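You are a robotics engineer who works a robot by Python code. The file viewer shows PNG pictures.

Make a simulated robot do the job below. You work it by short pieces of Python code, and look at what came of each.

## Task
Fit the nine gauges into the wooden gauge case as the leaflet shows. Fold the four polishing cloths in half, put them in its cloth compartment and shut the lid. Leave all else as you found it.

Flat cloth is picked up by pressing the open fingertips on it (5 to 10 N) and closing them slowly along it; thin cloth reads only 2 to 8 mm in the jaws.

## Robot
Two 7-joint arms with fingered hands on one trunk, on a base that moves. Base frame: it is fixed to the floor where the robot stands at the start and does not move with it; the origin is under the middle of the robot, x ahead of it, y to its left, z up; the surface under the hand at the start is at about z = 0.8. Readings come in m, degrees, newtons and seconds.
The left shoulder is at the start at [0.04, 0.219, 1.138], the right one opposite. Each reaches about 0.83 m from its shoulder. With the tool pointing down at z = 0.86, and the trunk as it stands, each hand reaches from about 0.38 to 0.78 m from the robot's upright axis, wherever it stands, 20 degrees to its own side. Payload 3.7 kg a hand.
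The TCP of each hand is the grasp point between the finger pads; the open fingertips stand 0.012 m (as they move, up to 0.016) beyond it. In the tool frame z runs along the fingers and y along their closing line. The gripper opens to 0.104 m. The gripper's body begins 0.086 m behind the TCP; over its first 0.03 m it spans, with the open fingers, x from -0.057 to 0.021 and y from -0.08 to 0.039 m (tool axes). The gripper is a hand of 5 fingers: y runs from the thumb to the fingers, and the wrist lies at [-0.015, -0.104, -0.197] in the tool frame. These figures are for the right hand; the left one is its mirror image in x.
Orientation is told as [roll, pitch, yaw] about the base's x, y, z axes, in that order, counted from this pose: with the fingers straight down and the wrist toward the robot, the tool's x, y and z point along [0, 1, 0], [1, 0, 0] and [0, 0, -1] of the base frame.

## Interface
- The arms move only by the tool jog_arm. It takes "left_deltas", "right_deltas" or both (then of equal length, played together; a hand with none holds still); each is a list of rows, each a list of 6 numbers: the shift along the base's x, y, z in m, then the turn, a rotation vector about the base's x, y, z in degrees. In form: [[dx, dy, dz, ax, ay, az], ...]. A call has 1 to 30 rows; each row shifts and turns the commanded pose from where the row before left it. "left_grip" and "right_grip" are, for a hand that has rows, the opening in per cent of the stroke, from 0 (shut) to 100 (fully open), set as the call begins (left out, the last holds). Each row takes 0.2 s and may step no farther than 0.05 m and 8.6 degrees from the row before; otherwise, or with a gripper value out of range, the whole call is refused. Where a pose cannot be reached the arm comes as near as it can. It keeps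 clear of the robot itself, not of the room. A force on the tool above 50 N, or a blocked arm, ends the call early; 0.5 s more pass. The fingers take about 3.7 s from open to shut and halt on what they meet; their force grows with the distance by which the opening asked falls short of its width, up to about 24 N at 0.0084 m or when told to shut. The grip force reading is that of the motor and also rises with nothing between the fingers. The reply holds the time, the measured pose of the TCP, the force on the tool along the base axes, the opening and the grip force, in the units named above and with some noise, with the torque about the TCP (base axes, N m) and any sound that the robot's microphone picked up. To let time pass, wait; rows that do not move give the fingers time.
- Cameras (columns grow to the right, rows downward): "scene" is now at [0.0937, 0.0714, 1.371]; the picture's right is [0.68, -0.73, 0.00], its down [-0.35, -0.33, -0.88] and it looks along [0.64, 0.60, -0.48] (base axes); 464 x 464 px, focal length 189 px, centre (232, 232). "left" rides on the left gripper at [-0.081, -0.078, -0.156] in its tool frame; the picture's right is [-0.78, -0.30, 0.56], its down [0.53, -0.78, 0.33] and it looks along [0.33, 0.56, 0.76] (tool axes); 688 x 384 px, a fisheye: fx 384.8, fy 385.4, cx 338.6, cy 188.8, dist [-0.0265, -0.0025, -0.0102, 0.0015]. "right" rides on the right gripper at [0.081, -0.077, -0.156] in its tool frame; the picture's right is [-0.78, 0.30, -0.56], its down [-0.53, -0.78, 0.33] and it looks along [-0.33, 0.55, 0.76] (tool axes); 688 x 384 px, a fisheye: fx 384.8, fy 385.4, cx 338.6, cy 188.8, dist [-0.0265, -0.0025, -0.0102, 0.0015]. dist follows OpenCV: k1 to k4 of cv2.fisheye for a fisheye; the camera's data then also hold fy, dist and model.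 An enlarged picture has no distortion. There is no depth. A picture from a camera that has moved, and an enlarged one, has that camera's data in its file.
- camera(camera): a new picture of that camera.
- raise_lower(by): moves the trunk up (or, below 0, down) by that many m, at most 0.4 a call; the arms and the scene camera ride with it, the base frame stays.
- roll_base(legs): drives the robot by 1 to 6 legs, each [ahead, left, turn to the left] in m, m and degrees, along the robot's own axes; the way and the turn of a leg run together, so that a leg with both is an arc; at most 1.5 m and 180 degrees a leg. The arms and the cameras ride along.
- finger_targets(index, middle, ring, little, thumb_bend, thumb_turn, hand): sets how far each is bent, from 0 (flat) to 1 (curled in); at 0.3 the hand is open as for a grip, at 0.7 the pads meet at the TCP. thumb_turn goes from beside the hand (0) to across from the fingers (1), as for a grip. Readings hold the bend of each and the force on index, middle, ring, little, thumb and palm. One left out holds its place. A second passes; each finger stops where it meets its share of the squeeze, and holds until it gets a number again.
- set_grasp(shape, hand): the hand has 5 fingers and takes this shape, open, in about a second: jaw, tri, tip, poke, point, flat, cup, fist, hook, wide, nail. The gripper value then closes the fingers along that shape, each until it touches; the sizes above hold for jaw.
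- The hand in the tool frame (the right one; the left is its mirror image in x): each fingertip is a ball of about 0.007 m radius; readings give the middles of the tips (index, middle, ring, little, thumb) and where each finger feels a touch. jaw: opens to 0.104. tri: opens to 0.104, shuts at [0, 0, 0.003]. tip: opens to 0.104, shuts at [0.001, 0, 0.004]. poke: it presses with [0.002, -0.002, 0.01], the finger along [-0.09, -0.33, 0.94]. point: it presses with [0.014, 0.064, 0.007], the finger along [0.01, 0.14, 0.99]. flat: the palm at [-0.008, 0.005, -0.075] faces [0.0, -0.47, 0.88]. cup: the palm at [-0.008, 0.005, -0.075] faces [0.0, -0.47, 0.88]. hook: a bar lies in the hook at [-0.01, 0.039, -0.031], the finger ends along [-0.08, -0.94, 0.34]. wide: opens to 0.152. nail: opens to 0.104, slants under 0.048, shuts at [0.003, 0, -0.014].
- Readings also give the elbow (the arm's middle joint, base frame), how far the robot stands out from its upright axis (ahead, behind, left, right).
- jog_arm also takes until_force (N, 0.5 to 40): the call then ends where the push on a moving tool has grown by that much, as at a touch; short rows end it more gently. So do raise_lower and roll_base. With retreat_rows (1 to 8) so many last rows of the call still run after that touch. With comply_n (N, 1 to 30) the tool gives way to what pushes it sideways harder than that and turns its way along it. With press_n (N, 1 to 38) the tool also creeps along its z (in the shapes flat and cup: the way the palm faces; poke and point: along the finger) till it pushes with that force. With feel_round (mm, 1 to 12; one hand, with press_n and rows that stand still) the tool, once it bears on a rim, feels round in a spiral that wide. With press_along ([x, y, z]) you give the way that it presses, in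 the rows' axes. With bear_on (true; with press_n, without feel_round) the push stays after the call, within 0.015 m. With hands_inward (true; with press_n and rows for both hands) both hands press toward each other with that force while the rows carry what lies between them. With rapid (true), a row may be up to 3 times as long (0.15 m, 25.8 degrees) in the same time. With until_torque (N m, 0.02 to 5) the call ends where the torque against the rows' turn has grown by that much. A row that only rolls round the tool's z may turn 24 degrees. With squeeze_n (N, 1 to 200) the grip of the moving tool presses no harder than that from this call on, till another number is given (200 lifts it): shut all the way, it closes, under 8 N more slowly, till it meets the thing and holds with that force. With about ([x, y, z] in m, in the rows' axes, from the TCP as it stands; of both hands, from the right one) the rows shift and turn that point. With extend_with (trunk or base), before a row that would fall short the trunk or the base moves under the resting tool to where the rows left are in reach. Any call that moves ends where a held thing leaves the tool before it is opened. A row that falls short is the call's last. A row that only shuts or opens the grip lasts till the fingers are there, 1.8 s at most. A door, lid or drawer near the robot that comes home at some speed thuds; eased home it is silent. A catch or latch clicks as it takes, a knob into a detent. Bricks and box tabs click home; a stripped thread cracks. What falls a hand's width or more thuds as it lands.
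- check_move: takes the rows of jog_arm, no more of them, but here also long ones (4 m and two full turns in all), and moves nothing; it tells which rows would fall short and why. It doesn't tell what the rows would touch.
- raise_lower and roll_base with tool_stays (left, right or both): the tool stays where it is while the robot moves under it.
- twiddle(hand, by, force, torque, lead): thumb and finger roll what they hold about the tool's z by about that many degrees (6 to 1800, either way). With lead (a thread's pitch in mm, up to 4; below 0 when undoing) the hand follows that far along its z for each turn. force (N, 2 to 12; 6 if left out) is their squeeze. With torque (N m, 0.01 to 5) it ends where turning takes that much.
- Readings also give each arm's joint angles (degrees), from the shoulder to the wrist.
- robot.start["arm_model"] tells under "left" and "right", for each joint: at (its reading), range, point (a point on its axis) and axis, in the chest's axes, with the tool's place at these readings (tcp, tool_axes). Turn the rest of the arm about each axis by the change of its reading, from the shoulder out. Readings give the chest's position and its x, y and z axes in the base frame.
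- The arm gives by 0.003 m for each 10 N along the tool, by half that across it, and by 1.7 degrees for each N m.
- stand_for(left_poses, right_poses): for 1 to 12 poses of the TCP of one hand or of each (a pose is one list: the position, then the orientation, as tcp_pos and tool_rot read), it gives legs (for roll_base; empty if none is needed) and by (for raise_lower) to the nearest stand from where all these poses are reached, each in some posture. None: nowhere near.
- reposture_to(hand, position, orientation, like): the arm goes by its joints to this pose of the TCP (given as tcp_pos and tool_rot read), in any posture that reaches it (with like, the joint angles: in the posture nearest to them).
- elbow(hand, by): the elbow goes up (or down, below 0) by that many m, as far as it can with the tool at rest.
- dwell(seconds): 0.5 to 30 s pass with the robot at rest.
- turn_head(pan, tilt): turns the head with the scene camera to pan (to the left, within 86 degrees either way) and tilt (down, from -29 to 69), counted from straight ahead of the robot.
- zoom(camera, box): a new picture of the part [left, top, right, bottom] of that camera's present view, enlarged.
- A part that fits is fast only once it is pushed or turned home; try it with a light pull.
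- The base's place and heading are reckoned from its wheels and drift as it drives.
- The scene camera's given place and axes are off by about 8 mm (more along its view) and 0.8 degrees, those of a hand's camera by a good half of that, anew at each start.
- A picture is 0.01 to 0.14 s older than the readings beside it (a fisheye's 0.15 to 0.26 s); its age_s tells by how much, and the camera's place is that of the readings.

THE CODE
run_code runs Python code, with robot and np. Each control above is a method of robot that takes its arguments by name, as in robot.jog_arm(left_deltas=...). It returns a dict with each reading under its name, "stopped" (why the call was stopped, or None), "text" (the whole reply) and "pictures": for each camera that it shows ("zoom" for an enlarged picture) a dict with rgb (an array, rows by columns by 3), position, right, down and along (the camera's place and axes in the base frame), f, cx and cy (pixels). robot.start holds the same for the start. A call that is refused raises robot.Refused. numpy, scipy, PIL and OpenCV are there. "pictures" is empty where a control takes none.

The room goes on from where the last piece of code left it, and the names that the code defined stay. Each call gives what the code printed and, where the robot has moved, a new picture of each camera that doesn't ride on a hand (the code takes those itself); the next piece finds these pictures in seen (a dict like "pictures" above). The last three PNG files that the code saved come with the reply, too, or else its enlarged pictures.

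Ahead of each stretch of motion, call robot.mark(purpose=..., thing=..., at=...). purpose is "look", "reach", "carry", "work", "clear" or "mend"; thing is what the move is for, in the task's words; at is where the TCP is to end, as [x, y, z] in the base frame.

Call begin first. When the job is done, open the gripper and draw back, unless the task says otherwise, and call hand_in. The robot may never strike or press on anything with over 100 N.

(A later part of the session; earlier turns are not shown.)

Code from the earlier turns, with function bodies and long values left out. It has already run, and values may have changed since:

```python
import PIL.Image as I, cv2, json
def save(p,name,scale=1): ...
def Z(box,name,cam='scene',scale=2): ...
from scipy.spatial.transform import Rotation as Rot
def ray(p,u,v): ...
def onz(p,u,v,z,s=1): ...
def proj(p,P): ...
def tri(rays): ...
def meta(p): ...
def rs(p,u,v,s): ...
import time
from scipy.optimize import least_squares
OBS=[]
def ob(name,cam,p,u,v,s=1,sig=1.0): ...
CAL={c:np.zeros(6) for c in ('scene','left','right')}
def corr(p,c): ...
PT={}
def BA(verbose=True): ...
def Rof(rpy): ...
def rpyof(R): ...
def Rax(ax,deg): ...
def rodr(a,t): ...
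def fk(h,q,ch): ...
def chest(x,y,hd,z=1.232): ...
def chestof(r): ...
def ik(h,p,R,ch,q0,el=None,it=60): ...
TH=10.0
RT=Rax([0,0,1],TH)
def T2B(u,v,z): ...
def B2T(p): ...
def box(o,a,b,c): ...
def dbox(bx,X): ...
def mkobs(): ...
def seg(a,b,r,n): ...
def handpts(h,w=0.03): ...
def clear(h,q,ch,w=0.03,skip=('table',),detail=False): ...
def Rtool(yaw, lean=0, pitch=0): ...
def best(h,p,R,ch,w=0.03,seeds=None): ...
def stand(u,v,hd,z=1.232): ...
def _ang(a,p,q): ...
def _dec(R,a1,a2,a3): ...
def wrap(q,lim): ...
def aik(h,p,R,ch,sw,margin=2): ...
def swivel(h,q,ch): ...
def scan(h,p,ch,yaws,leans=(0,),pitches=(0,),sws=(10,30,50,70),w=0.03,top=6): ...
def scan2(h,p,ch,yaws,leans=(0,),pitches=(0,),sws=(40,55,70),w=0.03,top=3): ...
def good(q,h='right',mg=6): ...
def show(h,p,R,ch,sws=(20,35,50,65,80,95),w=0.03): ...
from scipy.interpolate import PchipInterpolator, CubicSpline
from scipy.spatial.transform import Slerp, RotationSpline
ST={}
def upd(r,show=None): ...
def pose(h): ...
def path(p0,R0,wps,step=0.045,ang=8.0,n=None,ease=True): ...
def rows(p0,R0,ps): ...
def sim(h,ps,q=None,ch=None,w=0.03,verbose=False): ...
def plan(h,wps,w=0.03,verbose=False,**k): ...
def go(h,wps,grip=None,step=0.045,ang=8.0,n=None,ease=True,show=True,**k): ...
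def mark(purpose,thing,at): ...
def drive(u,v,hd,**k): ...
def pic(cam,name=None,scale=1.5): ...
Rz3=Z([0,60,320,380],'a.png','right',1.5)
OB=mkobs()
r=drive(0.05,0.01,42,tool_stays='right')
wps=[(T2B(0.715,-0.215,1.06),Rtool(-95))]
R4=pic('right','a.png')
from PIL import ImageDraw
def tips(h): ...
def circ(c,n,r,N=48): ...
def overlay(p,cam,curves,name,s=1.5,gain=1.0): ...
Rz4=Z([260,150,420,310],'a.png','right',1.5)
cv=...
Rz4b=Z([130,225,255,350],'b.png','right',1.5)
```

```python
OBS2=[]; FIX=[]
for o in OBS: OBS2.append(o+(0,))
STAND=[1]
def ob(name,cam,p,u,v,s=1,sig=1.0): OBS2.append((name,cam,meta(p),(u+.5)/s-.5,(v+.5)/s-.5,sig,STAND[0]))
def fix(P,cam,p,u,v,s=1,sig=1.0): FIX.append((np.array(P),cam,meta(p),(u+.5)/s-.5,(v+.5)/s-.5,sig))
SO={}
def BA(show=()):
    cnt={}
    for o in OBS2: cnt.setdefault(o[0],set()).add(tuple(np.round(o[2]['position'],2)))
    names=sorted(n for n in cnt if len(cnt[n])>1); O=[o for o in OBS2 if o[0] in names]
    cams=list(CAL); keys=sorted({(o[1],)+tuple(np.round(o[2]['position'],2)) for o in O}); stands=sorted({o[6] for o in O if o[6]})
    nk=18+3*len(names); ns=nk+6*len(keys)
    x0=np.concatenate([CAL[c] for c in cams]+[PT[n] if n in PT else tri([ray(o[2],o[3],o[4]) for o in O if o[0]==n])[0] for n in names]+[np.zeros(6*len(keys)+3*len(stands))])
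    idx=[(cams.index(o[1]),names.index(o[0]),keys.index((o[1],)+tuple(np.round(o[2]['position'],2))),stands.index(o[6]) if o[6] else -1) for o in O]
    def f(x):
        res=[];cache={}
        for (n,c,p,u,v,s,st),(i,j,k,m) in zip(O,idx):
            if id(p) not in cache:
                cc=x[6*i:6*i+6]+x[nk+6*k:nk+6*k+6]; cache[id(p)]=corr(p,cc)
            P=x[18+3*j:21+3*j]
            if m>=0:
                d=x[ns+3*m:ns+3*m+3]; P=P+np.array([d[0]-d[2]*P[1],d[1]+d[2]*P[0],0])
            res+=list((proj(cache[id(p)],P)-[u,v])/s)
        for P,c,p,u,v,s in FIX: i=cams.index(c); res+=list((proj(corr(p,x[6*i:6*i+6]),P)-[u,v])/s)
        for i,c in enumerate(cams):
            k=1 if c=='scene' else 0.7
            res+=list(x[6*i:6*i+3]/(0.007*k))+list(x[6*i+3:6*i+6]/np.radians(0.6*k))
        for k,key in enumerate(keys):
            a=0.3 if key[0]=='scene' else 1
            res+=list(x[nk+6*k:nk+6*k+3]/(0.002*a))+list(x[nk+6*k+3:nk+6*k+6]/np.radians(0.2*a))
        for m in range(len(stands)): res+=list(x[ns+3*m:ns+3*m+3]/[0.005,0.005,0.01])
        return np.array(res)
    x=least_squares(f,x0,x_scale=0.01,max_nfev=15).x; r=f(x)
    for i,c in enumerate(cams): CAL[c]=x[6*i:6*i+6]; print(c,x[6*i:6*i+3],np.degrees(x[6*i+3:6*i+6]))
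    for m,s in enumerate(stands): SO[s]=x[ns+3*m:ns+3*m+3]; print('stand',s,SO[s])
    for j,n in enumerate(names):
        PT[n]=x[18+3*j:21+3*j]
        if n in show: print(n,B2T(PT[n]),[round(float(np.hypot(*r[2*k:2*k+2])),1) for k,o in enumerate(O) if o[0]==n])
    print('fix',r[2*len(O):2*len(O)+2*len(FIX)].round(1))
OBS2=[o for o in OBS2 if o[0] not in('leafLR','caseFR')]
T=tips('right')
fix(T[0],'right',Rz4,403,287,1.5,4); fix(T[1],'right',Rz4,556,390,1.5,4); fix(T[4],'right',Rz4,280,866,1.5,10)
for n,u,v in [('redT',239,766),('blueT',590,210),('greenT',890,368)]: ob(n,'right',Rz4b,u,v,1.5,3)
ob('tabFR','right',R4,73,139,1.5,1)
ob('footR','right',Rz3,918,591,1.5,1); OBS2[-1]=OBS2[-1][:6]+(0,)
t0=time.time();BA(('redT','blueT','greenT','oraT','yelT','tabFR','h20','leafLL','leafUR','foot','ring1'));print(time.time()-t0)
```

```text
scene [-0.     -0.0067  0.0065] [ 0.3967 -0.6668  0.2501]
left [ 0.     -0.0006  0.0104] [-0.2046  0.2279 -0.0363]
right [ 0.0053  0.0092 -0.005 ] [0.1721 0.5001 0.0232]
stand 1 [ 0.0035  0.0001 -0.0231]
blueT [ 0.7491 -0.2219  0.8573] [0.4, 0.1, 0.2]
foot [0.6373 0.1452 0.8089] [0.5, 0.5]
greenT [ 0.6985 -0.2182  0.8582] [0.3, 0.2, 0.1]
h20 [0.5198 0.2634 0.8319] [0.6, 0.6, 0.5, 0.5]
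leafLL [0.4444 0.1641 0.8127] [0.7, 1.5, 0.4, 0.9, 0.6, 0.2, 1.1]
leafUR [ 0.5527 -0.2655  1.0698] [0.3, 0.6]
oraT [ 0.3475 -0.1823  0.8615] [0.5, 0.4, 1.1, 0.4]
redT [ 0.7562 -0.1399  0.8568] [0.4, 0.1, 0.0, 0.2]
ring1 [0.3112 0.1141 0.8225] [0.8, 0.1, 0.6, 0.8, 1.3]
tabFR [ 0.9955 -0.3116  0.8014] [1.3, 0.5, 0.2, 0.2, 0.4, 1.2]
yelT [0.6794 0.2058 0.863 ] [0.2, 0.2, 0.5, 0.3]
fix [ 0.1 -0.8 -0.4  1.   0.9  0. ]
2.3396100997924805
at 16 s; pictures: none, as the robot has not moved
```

```python
RT0=Rax([0,0,1],10.0); OFF=np.zeros(3)
TP={n:RT0.T@PT[n] for n in PT}
def T2B(u,v=None,z=None):
    p=np.array(u,float) if v is None else np.array([u,v,z],float)
    return RT@p+OFF
def B2T(p): return RT.T@(np.array(p)-OFF)
def mkobs():
    g=lambda n:T2B(TP[n]); LL,UL,UR=g('leafLL'),g('leafUL'),g('leafUR')
    a=UR-UL;a[2]=0;b=UL-LL;b-=a*(a@b)/(a@a);n=np.cross(a,b);n/=np.linalg.norm(n); n*=np.sign(n@RT[:,0])
    O={'leaf':box(LL,a,b,n*0.004)}
    up=g('lidTRi')-g('lidBRi'); vv=RT[:,1]; up-=vv*(vv@up); n=np.cross(vv,up); n/=np.linalg.norm(n)
    O['lid']=box(g('lidBRi'),vv*0.435,up,n*0.043)
    O['handle']=box(g('lidTRi')+vv*0.16+n*0.015,vv*0.11,up/np.linalg.norm(up)*0.045,n*0.012)
    O['table']=box(T2B(0.218,-0.31,0.765),RT[:,0]*0.78,vv*1.6,[0,0,0.04])
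    O['wall']=box(T2B(1.0,-2,0),RT[:,0]*0.2,vv*4,[0,0,3])
    return O
def setframe(th,off):
    global TH,RT,OFF,OB
    TH=th;RT=Rax([0,0,1],th);OFF=np.array([off[0],off[1],0.]);OB=mkobs()
def path(p0,R0,wps,step=0.045,ang=8.0,n=None,ease=True):
    Ps=np.array([p0]+[w[0] for w in wps]);Rs=[R0]
    for w in wps: Rs.append(w[1] if w[1] is not None else Rs[-1])
    Rs=Rot.from_matrix(np.array(Rs))
    d=[max(np.linalg.norm(Ps[i+1]-Ps[i])/step,np.degrees((Rs[i+1]*Rs[i].inv()).magnitude())/ang,1e-3) for i in range(len(Ps)-1)]
    s=np.r_[0,np.cumsum(d)]
    fp=PchipInterpolator(s,Ps@RT);fr=Slerp(s,Rs)
    ss=np.linspace(0,s[-1],600);X=fp(ss);Q=fr(ss)
    c=np.r_[0,np.cumsum(np.maximum(np.linalg.norm(np.diff(X,axis=0),axis=1)/step,np.degrees((Q[1:]*Q[:-1].inv()).magnitude())/ang)+1e-9)]
    N=n or max(1,int(np.ceil(c[-1]+(1.0 if ease and c[-1]>1 else 0))))
    wv=np.ones(N)
    if ease and N>2: wv[0]=0.55;wv[-1]=0.45
    tt=np.interp(np.cumsum(wv)/wv.sum()*c[-1],c,ss)
    return [(RT@fp(t),fr(min(t,s[-1])).as_matrix()) for t in tt]
setframe(10+np.degrees(SO[1][2]),SO[1][:2])
x,y,h0=ST['robot x, y, heading'];print('base',B2T([x,y,0])[:2],h0-TH, B2T(ST['right_tcp_pos']))
r=drive(0.06,0.01,42,tool_stays='right'); upd(r,'r'); STAND[0]=2
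R5=pic('right','a.png'); Rz5=Z([130,225,255,350],'b.png','right',1.5)
```

```text
base [0.0413 0.0078] 33.721849710143736 [ 0.7165 -0.1985  1.0593]
base [0.0576 0.0117] 41.32184971014374 t 17.8
right T [ 0.7164 -0.2013  1.0598] rot [0.0, -0.1, -85.5] F [0.0, 0.5, -0.3] w 0.036 gf 0.2 ff [0.0, 0.0, 0.0, 0.0, 0.0, 0.1] q [131.3, 74.1, -137.7, 84.9, -102.9, 112.2, -42.1] sw 78
at 18 s; pictures: scene, a.png, b.png
```

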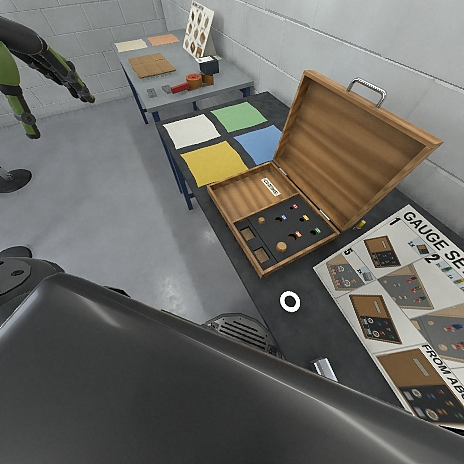

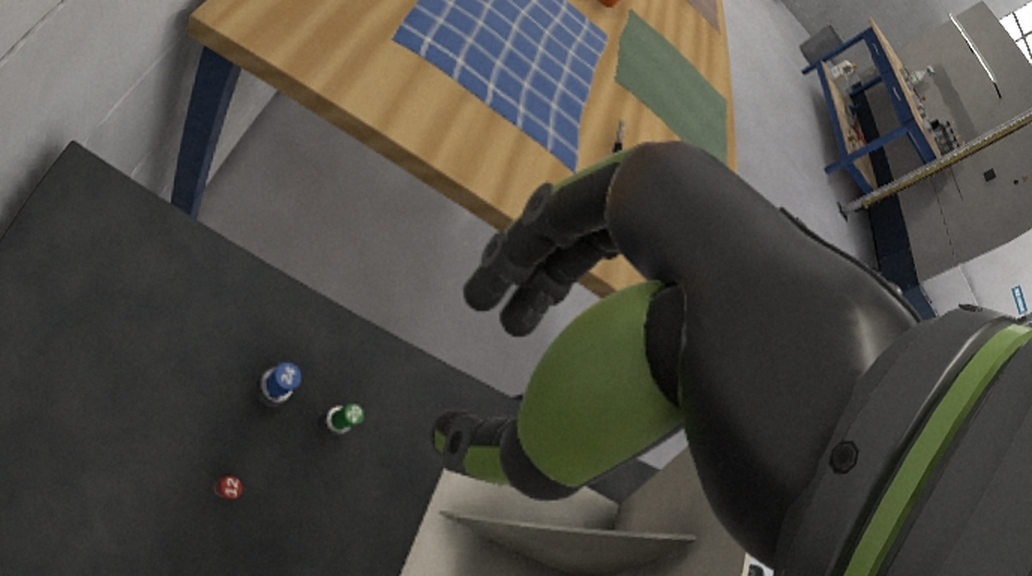

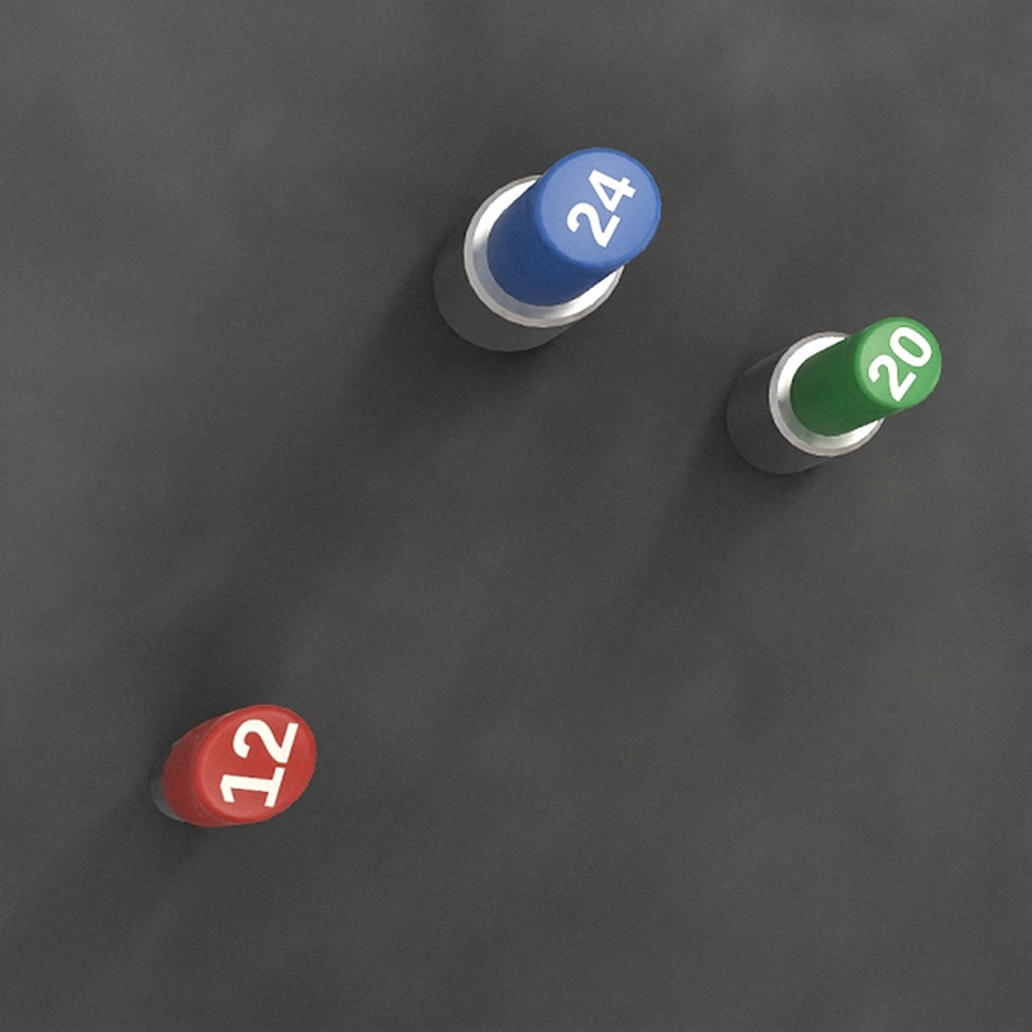

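```python
for n,u,v in [('redT',253,763),('blueT',598,207),('greenT',898,363)]: ob(n,'right',Rz5,u,v,1.5,3)
c=corr(Rz5,CAL['right'])
G=onz(c,898,363,0.858,1.5); print(B2T(G),TP['greenT'])
setframe(TH-0.3,OFF); print(B2T(G),B2T(onz(c,253,763,0.857,1.5)),TP['redT'])
wps=[(G+[0,0,0.04],Rtool(-100))]
rw=plan('right',wps,verbose=True)
show('right',G-[0,0,.01],Rtool(-100),chestof(ST),(45,50,55,60,65,70))
```

```text
[ 0.6978 -0.2219  0.858 ] [ 0.6985 -0.2182  0.8582]
[ 0.699  -0.2182  0.858 ] [ 0.7568 -0.1395  0.857 ] [ 0.7562 -0.1399  0.8568]
0 [ 0.7149 -0.2004  1.0376] [ 129.   75. -138.   86. -102.  110.  -39.] 76 0.097 leaf/hand 0.0
1 [ 0.7103 -0.2056  0.9971] [ 124.   75. -140.   86. -102.  104.  -36.] 72 0.09 leaf/hand 0.0
2 [ 0.7057 -0.2107  0.9567] [ 118.   74. -141.   85. -100.   98.  -32.] 67 0.086 leaf/hand 0.0
3 [ 0.701  -0.2159  0.9162] [ 112.   73. -142.   83.  -99.   92.  -29.] 61 0.073 leaf/arm 0.0
4 [ 0.699  -0.2182  0.898 ] [ 109.   72. -143.   82.  -98.   89.  -28.] 58 0.063 leaf/arm 0.0
sim worst (np.float64(0.063), 'leaf/arm', 4) err 0.0 end q [ 109.   72. -143.   82.  -98.   89.  -28.] sw 58 rows 5
every row is in reach
   sw 50 0.041 leaf/arm [[99, 67, -143, 77, -94, 80, -27], [99, 67, -143, 77, 86, -80, 153]]
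   sw 55 0.036 leaf/arm [[94, 69, -134, 77, -98, 83, -27], [94, 69, -134, 77, 82, -83, 153]]
   sw 60 0.031 leaf/arm [[87, 71, -124, 77, -102, 86, -28], [87, 71, -124, 77, 78, -86, 152]]
   sw 65 0.026 leaf/arm [[78, 72, -112, 77, -106, 89, -28], [78, 72, -112, 77, 74, -89, 152]]
   sw 70 0.019 leaf/arm [[69, 73, -98, 77, -110, 93, -29], [69, 73, -98, 77, 70, -93, 151]]
at 18 s; pictures: scene
```

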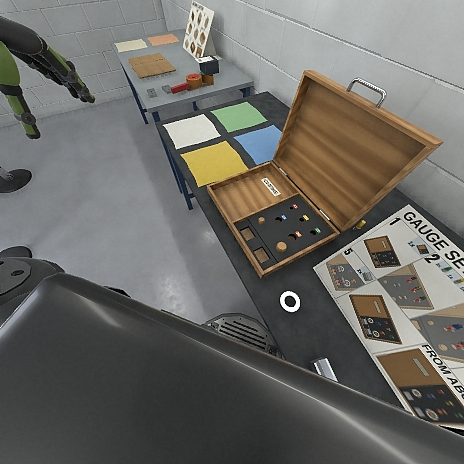

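```python
upd(robot.turn_head(pan=-35,tilt=42))
go('right',wps,grip=32)
print(clear('right',ST['right_joint angles'],chestof(ST)))
R6=pic('right'); Rz6=Z([220,170,400,350],'b.png','right',1.5); S6=pic('scene','a.png',2)
```

```text
right T [ 0.6985 -0.2188  0.898 ] rot [-0.1, 0.2, -91.7] F [0.2, 0.6, 0.0] w 0.032 gf 0.1 ff [0.0, 0.1, 0.0, 0.1, 0.0, 0.1] q [97.4, 75.3, -125.6, 81.7, -103.0, 93.9, -29.7] sw 66
>> None ["right joints allow a turn about the tool's z of: [220.0, -120.0]"]
(np.float64(0.05584410769492584), 'leaf/arm')
at 21 s; pictures: scene, b.png, a.png
```

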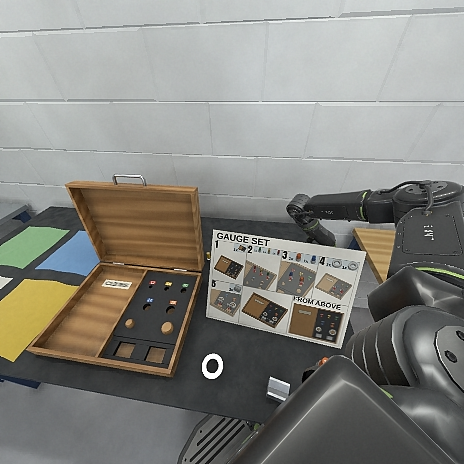

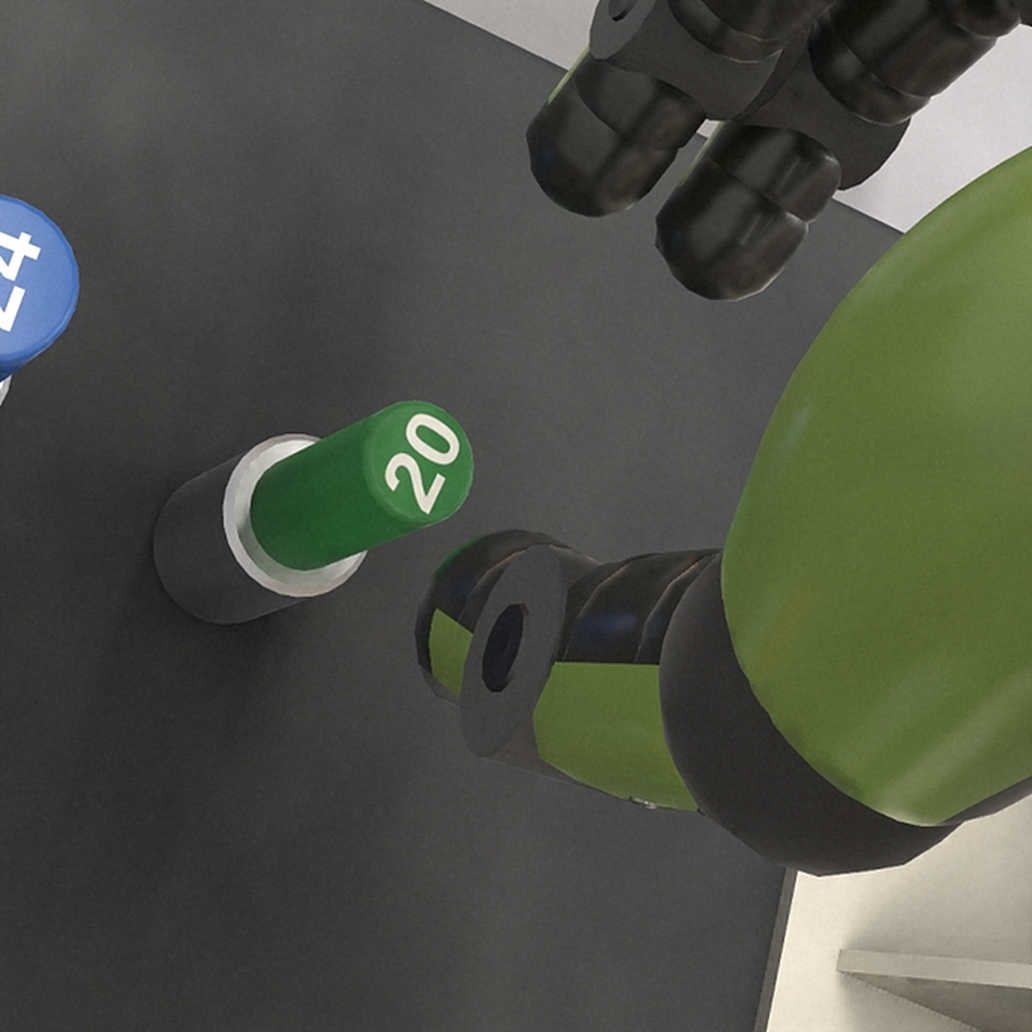

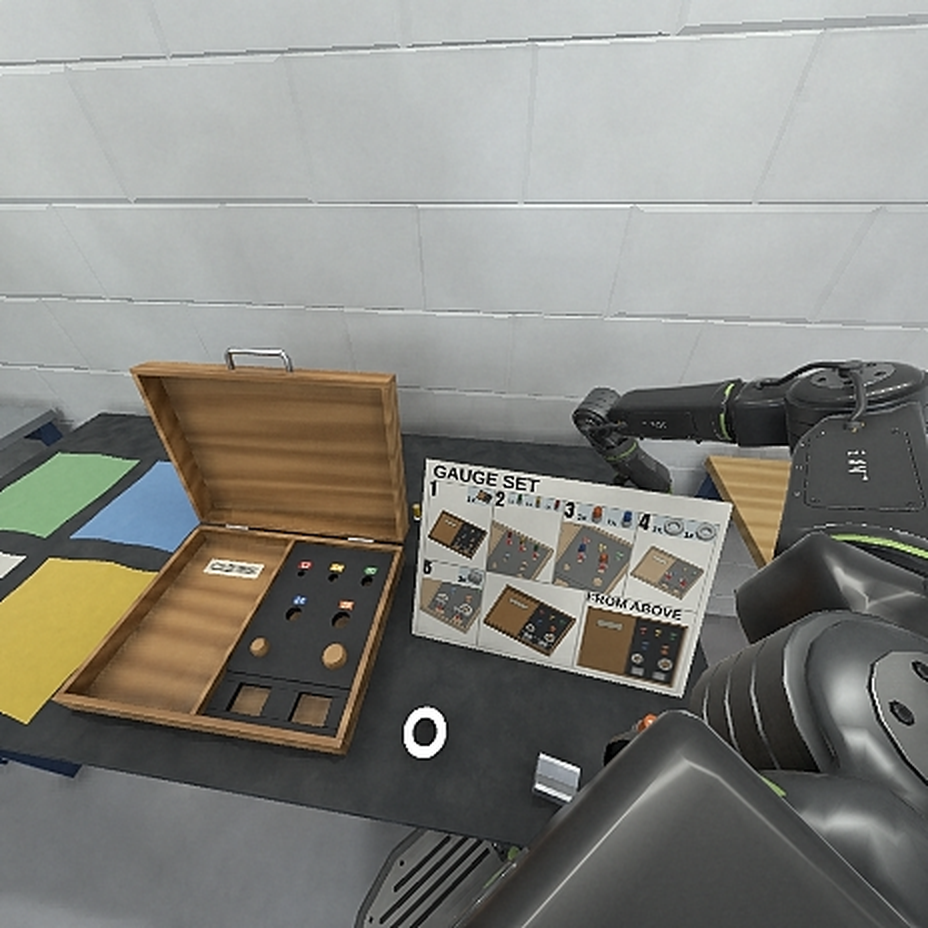

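```python
from scipy.ndimage import map_coordinates, gaussian_filter
def projN(c,X):
    q=np.array(X)-c['position']; z=q@c['along']
    return np.stack([c['cx']+c['f']*(q@c['right'])/z,c['cy']+c['f']*(q@c['down'])/z],-1)
def fitcirc(p,cam,c0,r0,arc=(0,360),win=0.0015,sign=0,n=(0,0,1),fixr=False,N=72,it=3,ch=None):
    # circle in plane through c0 with normal n; arc in degrees from the direction to the camera
    c=corr(p,CAL[cam]); img=gaussian_filter(p['rgb'].astype(float),(0.8,0.8,0)); n=np.array(n,float); c0=np.array(c0,float)
    a=c['position']-c0;a-=n*(a@n);a/=np.linalg.norm(a);b=np.cross(n,a)
    th=np.radians(np.linspace(*arc,N,endpoint=False));D=np.outer(np.cos(th),a)+np.outer(np.sin(th),b);r=r0
    for k in range(it):
        ds=np.linspace(-win,win,61);X=c0+D[:,None,:]*(r+ds)[None,:,None];uv=projN(c,X)
        pr=np.stack([map_coordinates(img[...,i],[uv[...,1],uv[...,0]],order=1,mode='nearest') for i in range(3)],-1)
        g=np.gradient(pr,axis=1)
        if ch is not None: sc=g@np.array(ch,float)
        else: sc=np.linalg.norm(g,axis=-1) if sign==0 else sign*g.sum(-1)
        j=sc.argmax(1);E=np.stack([np.cos(th),np.sin(th)],1)*(r+ds[j])[:,None];wt=np.sqrt(np.maximum(sc.max(1),0)/max(np.median(sc.max(1)),1e-6)).clip(0,1.3)
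        f=lambda x:wt*(np.linalg.norm(E-x[:2],axis=1)-(r0 if fixr else x[2]))/0.0001
        x=least_squares(f,[0,0,r],loss='cauchy',x_scale=0.001).x;c0=c0+x[0]*a+x[1]*b;r=r0 if fixr else x[2];win*=0.6
    return c0,r,float(np.median(np.abs(f(x))))*0.1
def slide(p,cam,P,z):
    o=corr(p,CAL[cam])['position'];return o+(P-o)*(z-o[2])/(P[2]-o[2])
def byr(p,cam,P,r,rt):
    o=corr(p,CAL[cam])['position'];return o+(P-o)*rt/r
c=corr(Rz6,CAL['right'])
top,rt,e=fitcirc(Rz6,'right',onz(c,418,463,0.858,1.5),0.007,(90,270),ch=(0,-1,0));print(top,rt,e)
sh,rsh,e=fitcirc(Rz6,'right',onz(c,298,515,0.828,1.5),0.01,(-110,110),win=0.001,sign=-1);print(sh,rsh,e,byr(Rz6,'right',sh,rsh,0.01))
bo,rb,e=fitcirc(Rz6,'right',onz(c,220,549,0.806,1.5),0.01,(-80,80),win=0.001,sign=-1,fixr=True);print(bo,rb,e)
print(tri([rs(corr(Rz5,CAL['right']),898,363,1.5),rs(c,418,463,1.5)]), pose('right')[0])
overlay(Rz6,'right',[('red',circ(top,[0,0,1],rt)),('red',circ(sh,[0,0,1],rsh)),('red',circ(bo,[0,0,1],rb))]+[('cyan',circ(t,t-Rz6['position'],0.007)) for t in tips('right')[[0,1,4]]],'b.png',gain=1.4)
Sz6=Z([260,160,420,320],'a.png')
t,R,P,A=fk('right',ST['right_joint angles'],chestof(ST))
cv=[('red',circ(x,x-Sz6['position'],r)) for x,r in seg(P[3],P[5],0.045,5)]+[('yellow',[T2B(TP['leafUL']),T2B(TP['leafUR'])])]
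overlay(Sz6,'scene',cv,'a.png',2)
```

```text
[ 0.7267 -0.114   0.858 ] 0.007071403533734722 0.03494324852783021
[ 0.7271 -0.1132  0.828 ] 0.010002580671750064 0.03294241648378809 [ 0.7271 -0.1132  0.8281]
[ 0.7274 -0.1128  0.806 ] 0.01 0.04527682690221061
(array([ 0.727 , -0.1136,  0.8589]), [0.0001, 0.0001]) [ 0.7264 -0.1146  0.898 ]
at 21 s; pictures: b.png, a.png
```

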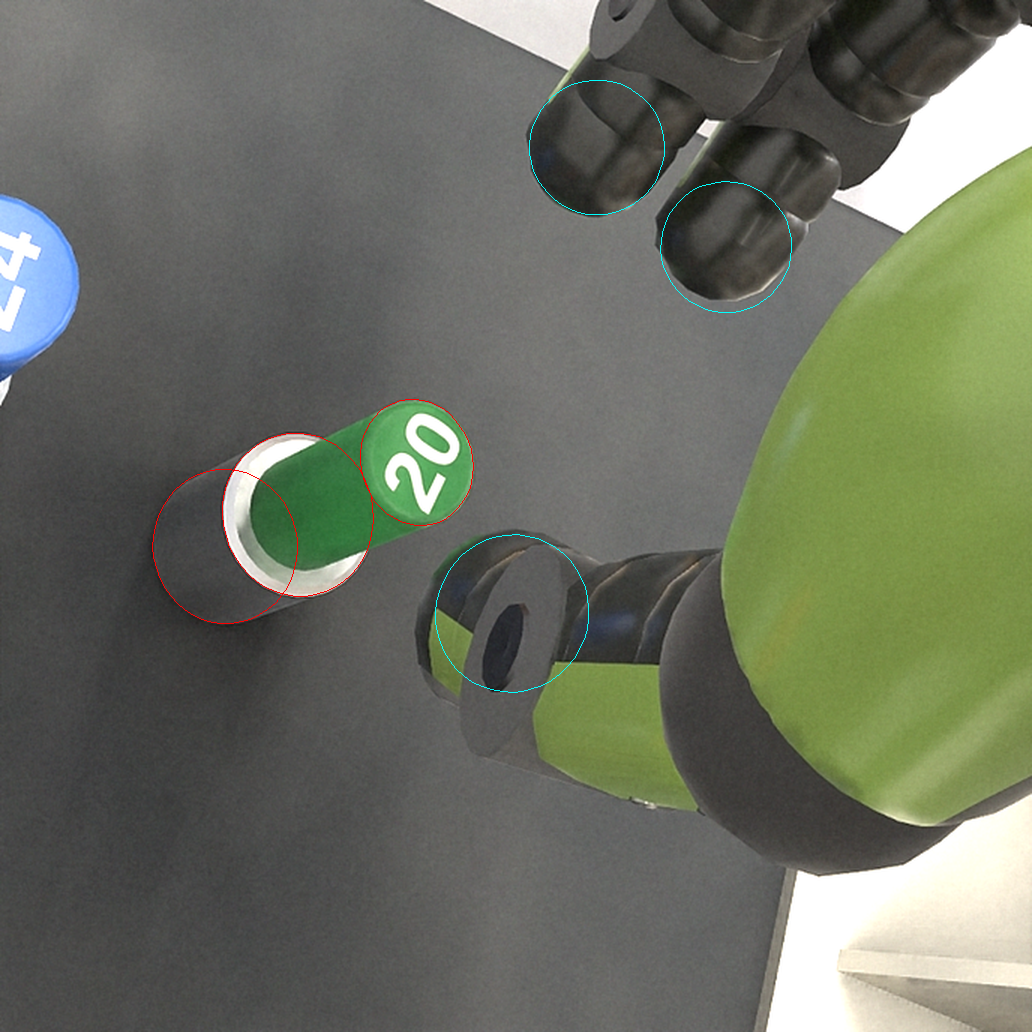

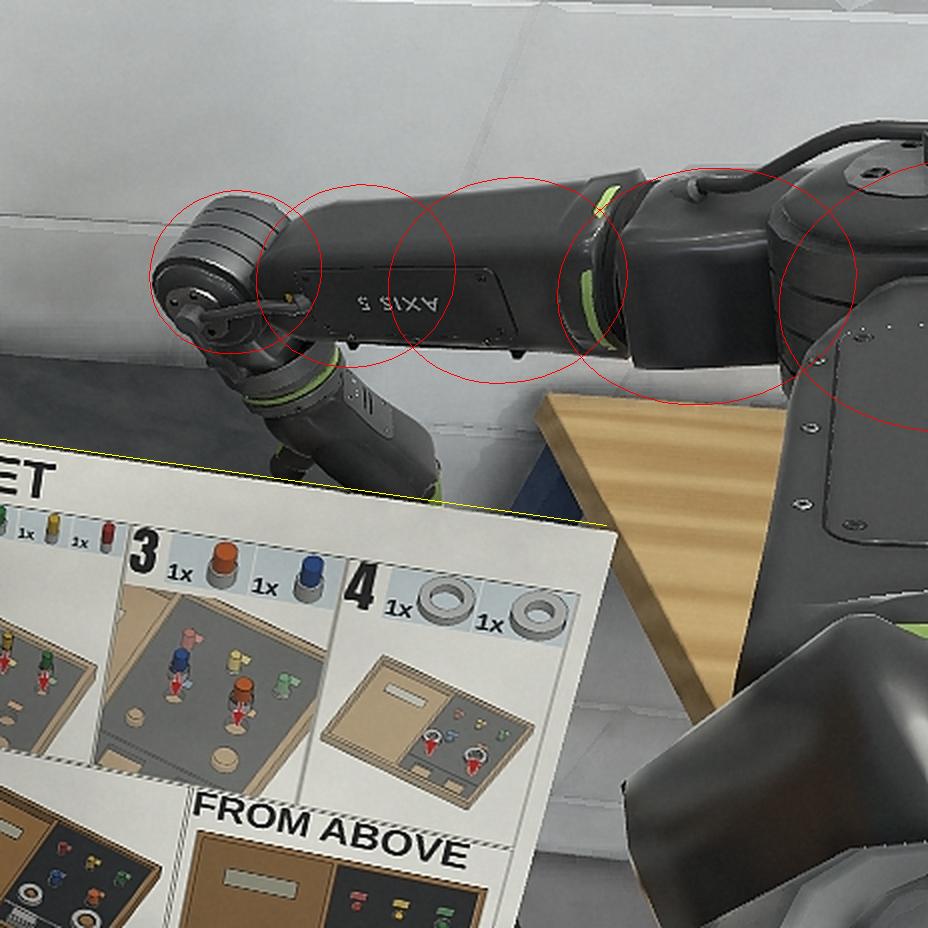

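```python
def still(h,n=1,grip=None,show=True,**k):
    a={h+'_deltas':[[0.]*6]*n}
    if grip is not None: a[h+'_grip']=float(grip)
    return upd(robot.jog_arm(**a,**k),h[0] if show else None)
Rg=Rtool(-100); Pg=np.array([0.7270,-0.1135,0.8465])-0.001*Rg[:,1]
mark('reach','green plug gauge 20',Pg)
go('right',[(Pg,Rg)],grip=24,step=0.025)
print(clear('right',ST['right_joint angles'],chestof(ST)))
r=still('right',1,grip=0,squeeze_n=12); print(ST['right_fingertips']); print([l for l in r['text'].split('\n') if 'touch' in l])
Rz7=Z([240,170,420,350],'b.png','right',1.5)
```

```text
right T [ 0.6995 -0.2159  0.8473] rot [0.1, -0.1, -91.7] F [0.1, 0.5, 0.0] w 0.0267 gf 0.2 ff [0.0, 0.0, 0.0, 0.1, 0.0, 0.0] q [88.8, 70.4, -126.1, 76.4, -100.8, 85.7, -27.7] sw 59
>> None ["right joints allow a turn about the tool's z of: [220.0, -120.0]"]
(np.float64(0.03160511797413601), 'leaf/arm')
right T [ 0.6995 -0.2162  0.8475] rot [0.1, -0.1, -91.7] F [0.1, 0.6, -0.4] w 0.0073 gf 8.2 ff [1.6, 2.0, 0.0, 0.1, 3.5, 0.0] q [88.8, 70.4, -126.1, 76.4, -100.8, 85.8, -27.7] sw 59
>> None ["right joints allow a turn about the tool's z of: [220.0, -120.0]"]
[[0.0084, 0.0094, 0.0035], [-0.009, 0.0088, 0.0043], [-0.0249, -0.007, -0.056], [-0.0374, -0.008, -0.0622], [0.0003, -0.0133, 0.003]]
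['right_touch: [[0.0043, 0.0054, 0.0041], [-0.0043, 0.0035, 0.0034], -, -, [0.0011, -0.0073, 0.0018]]']
at 24 s; pictures: scene, b.png
```

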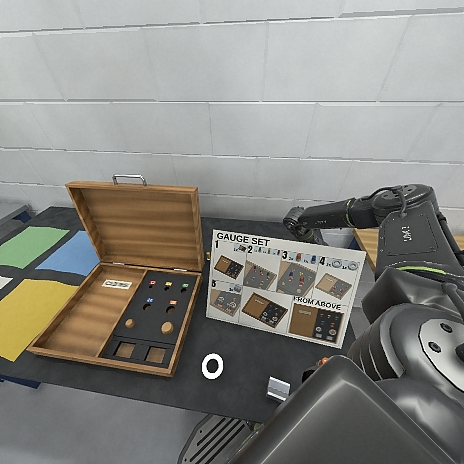

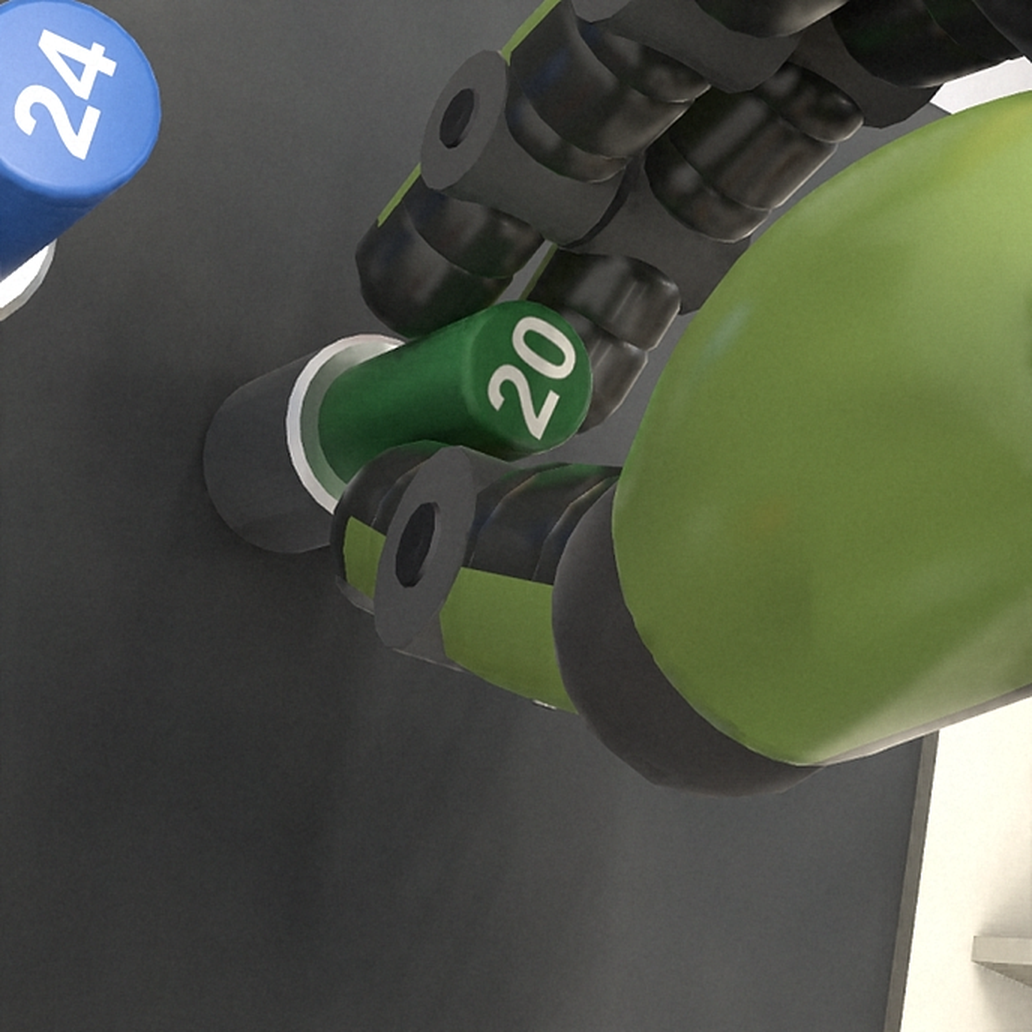

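```python
_hp=handpts; HELD={'right':None,'left':None}
def handpts(h,w=0.03):
    X,r=_hp(h,w)
    if HELD[h] is not None: X=np.vstack([X,HELD[h][0]]); r=np.r_[r,HELD[h][1]]
    return X,r
HELD['right']=([0,0,0.03],0.016)
p0,_=pose('right'); u0,v0,_=B2T(p0); H=TP['h20']
wps=[(T2B(u0,v0,0.92),Rtool(-100)),(T2B(u0-0.01,v0+0.03,1.10),Rtool(-85)),(T2B(0.60,-0.03,1.17),Rtool(-55)),(T2B(0.50,0.17,1.10),Rtool(-20)),(T2B(H[0],H[1],0.97),Rtool(-5)),(T2B(H[0],H[1],0.90),Rtool(-5))]
rw=plan('right',wps,verbose=True,w=0.012)
```

```text
0 [ 0.6995 -0.2162  0.872 ] [  93.   73. -126.   79. -102.   90.  -28.] 63 0.043 leaf/arm 0.0
1 [ 0.6995 -0.2162  0.9165] [ 100.   76. -124.   83. -104.   98.  -30.] 69 0.065 leaf/arm 0.0
2 [ 0.699  -0.2145  0.961 ] [ 106.   79. -122.   88. -107.  105.  -34.] 76 0.079 leaf/hand 0.0
3 [ 0.6974 -0.2097  1.0053] [ 112.   81. -120.   91. -109.  112.  -38.] 82 0.079 leaf/hand 0.0
4 [ 0.6949 -0.2021  1.0491] [ 121.   81. -121.   94. -110.  114.  -42.] 86 0.088 leaf/hand 0.0181
5 [ 0.6908 -0.1899  1.0917] [ 135.   79. -131.   96. -108.  114.  -46.] 87 0.095 leaf/hand 0.0356
6 [ 0.6799 -0.1672  1.1214] [ 151.   74. -146.  100. -102.  114.  -48.] 83 0.094 leaf/hand 0.0234
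7 [ 0.6601 -0.1334  1.1424] [ 154.   69. -146.  105.  -97.  114.  -48.] 80 0.092 leaf/hand 0.0234
8 [ 0.6387 -0.0973  1.1572] [ 155.   63. -146.  109.  -91.  114.  -46.] 74 0.073 leaf/hand 0.0073
9 [ 0.6167 -0.0599  1.167 ] [ 153.   58. -143.  112.  -87.  113.  -44.] 70 0.063 leaf/hand 0.0
10 [ 0.5951 -0.0211  1.1698] [ 150.   53. -139.  114.  -84.  110.  -43.] 66 0.055 leaf/hand 0.0
11 [0.5724 0.0168 1.1649] [ 147.   47. -135.  116.  -81.  106.  -42.] 62 0.048 leaf/hand 0.0
12 [0.5494 0.0537 1.1552] [ 144.   42. -132.  118.  -80.  103.  -40.] 58 0.048 leaf/hand 0.0
13 [0.5279 0.0903 1.1418] [ 140.   36. -129.  118.  -80.   99.  -39.] 55 0.056 leaf/hand 0.0
14 [0.51   0.1273 1.1247] [ 136.   30. -127.  117.  -81.   96.  -39.] 53 0.065 leaf/hand 0.0
15 [0.5002 0.1649 1.1033] [ 132.   25. -125.  115.  -85.   92.  -41.] 52 0.066 leaf/hand 0.0
16 [0.5031 0.2    1.0764] [ 127.   21. -126.  110.  -89.   88.  -43.] 51 0.065 leaf/hand 0.0
17 [0.5098 0.2303 1.0445] [ 122.   17. -127.  105.  -93.   84.  -45.] 51 0.054 leaf/hand 0.0
18 [0.5167 0.254  1.0075] [ 116.   14. -129.  100.  -98.   80.  -47.] 50 0.05 leaf/hand 0.0
19 [0.5198 0.2634 0.9646] [ 111.   12. -131.   98. -103.   76.  -47.] 50 0.05 leaf/hand 0.0
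20 [0.5198 0.2634 0.92  ] [ 106.   10. -133.   95. -107.   73.  -44.] 49 0.045 lid/hand 0.0
21 [0.5198 0.2634 0.9   ] [ 103.   10. -135.   94. -109.   72.  -42.] 49 0.042 lid/hand 0.0
sim worst (np.float64(0.042), 'lid/hand', 21) err 0.0356 end q [ 103.   10. -135.   94. -109.   72.  -42.] sw 49 rows 22
right hand would fall short: row 6, 7, 8 (row 6: joint 3, 6 at its end (1 is at the shoulder); short by 0.009 m and 1.0 degrees; another posture of the arm reaches the last pose; with extend_with the robot looks for a place from which the rows are in reach)
at 24 s; pictures: scene
```

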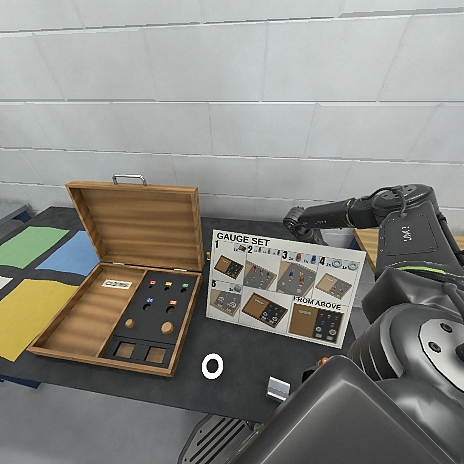

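```python
wps=[(T2B(u0,v0,0.92),Rtool(-98)),(T2B(0.70,-0.11,1.06),Rtool(-70)),(T2B(0.60,0.02,1.165),Rtool(-45)),(T2B(0.50,0.18,1.10),Rtool(-18)),(T2B(H[0],H[1],0.97),Rtool(-5)),(T2B(H[0],H[1],0.90),Rtool(-5))]
rw=plan('right',wps,verbose=True,w=0.012)
```

```text
0 [ 0.6995 -0.2162  0.8719] [  93.   73. -126.   80. -102.   90.  -28.] 63 0.042 leaf/arm 0.0
1 [ 0.6995 -0.2162  0.9164] [ 100.   77. -124.   84. -105.   97.  -31.] 69 0.063 leaf/arm 0.0
2 [ 0.6996 -0.2049  0.9588] [ 106.   79. -123.   90. -109.  103.  -37.] 76 0.078 leaf/hand 0.0
3 [ 0.6997 -0.1783  0.9943] [ 110.   78. -121.   94. -111.  108.  -41.] 80 0.082 leaf/hand 0.0
4 [ 0.6999 -0.1467  1.0255] [ 113.   76. -119.   97. -110.  111.  -44.] 82 0.088 leaf/hand 0.0
5 [ 0.7    -0.1142  1.0558] [ 115.   72. -117.   98. -110.  113.  -48.] 83 0.084 leaf/hand 0.0
6 [ 0.6924 -0.0846  1.0877] [ 120.   69. -117.  100. -108.  114.  -51.] 83 0.083 leaf/hand 0.0025
7 [ 0.6725 -0.0581  1.1172] [ 127.   65. -121.  103. -103.  114.  -51.] 81 0.082 leaf/hand 0.0061
8 [ 0.6469 -0.0318  1.1422] [ 134.   61. -125.  107.  -97.  114.  -50.] 78 0.064 leaf/hand 0.0036
9 [ 0.6185 -0.0028  1.1603] [ 137.   56. -125.  110.  -92.  114.  -49.] 75 0.055 leaf/hand 0.0009
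10 [0.5915 0.0318 1.1644] [ 136.   51. -122.  113.  -89.  113.  -47.] 72 0.048 leaf/hand 0.0
11 [0.5647 0.0665 1.1574] [ 134.   46. -120.  115.  -87.  110.  -45.] 69 0.043 leaf/hand 0.0
12 [0.5387 0.1004 1.1452] [ 131.   40. -118.  116.  -86.  107.  -43.] 66 0.05 leaf/hand 0.0
13 [0.5159 0.1347 1.1287] [ 128.   34. -116.  115.  -87.  104.  -41.] 63 0.063 leaf/hand 0.0
14 [0.501  0.1703 1.107 ] [ 124.   29. -116.  114.  -90.  100.  -42.] 62 0.069 leaf/hand 0.0
15 [0.5026 0.2043 1.0787] [ 120.   24. -117.  110.  -94.   96.  -45.] 61 0.068 leaf/hand 0.0
16 [0.5095 0.2329 1.0454] [ 115.   21. -118.  105.  -99.   92.  -47.] 60 0.056 leaf/hand 0.0
17 [0.5166 0.2548 1.0075] [ 110.   18. -120.  100. -104.   87.  -49.] 60 0.051 leaf/hand 0.0
18 [0.5198 0.2634 0.9645] [ 106.   16. -123.   98. -109.   83.  -49.] 60 0.05 leaf/hand 0.0
19 [0.5198 0.2634 0.92  ] [ 101.   15. -125.   95. -113.   80.  -46.] 59 0.045 lid/hand 0.0
20 [0.5198 0.2634 0.9   ] [  98.   14. -127.   94. -114.   79.  -45.] 59 0.042 lid/hand 0.0
sim worst (np.float64(0.042), 'lid/hand', 20) err 0.0061 end q [  98.   14. -127.   94. -114.   79.  -45.] sw 59 rows 21
every row is in reach
at 24 s; pictures: scene
```

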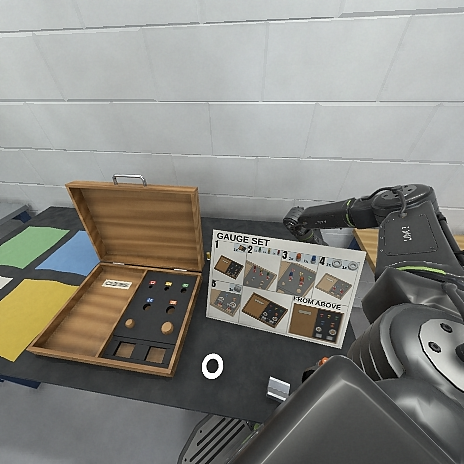

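```python
Sz7=Z([110,255,210,355],'c.png')
mark('carry','green plug gauge 20',T2B(H[0],H[1],0.85))
go('right',wps)
R8=pic('right','a.png'); Rz8=Z([210,190,390,370],'b.png','right',1.5)
```

```text
right T [0.5199 0.2638 0.8993] rot [-0.1, 0.1, 3.5] F [-0.1, 0.5, -0.8] w 0.0063 gf 12.5 ff [5.9, 4.7, 0.0, 0.0, 9.4, 0.1] q [97.3, 15.3, -125.6, 94.5, -115.8, 79.5, -45.7] sw 60
>> None ["right joints allow a turn about the tool's z of: [250.0, -90.0]"]
at 30 s; pictures: scene, c.png, a.png, b.png
```

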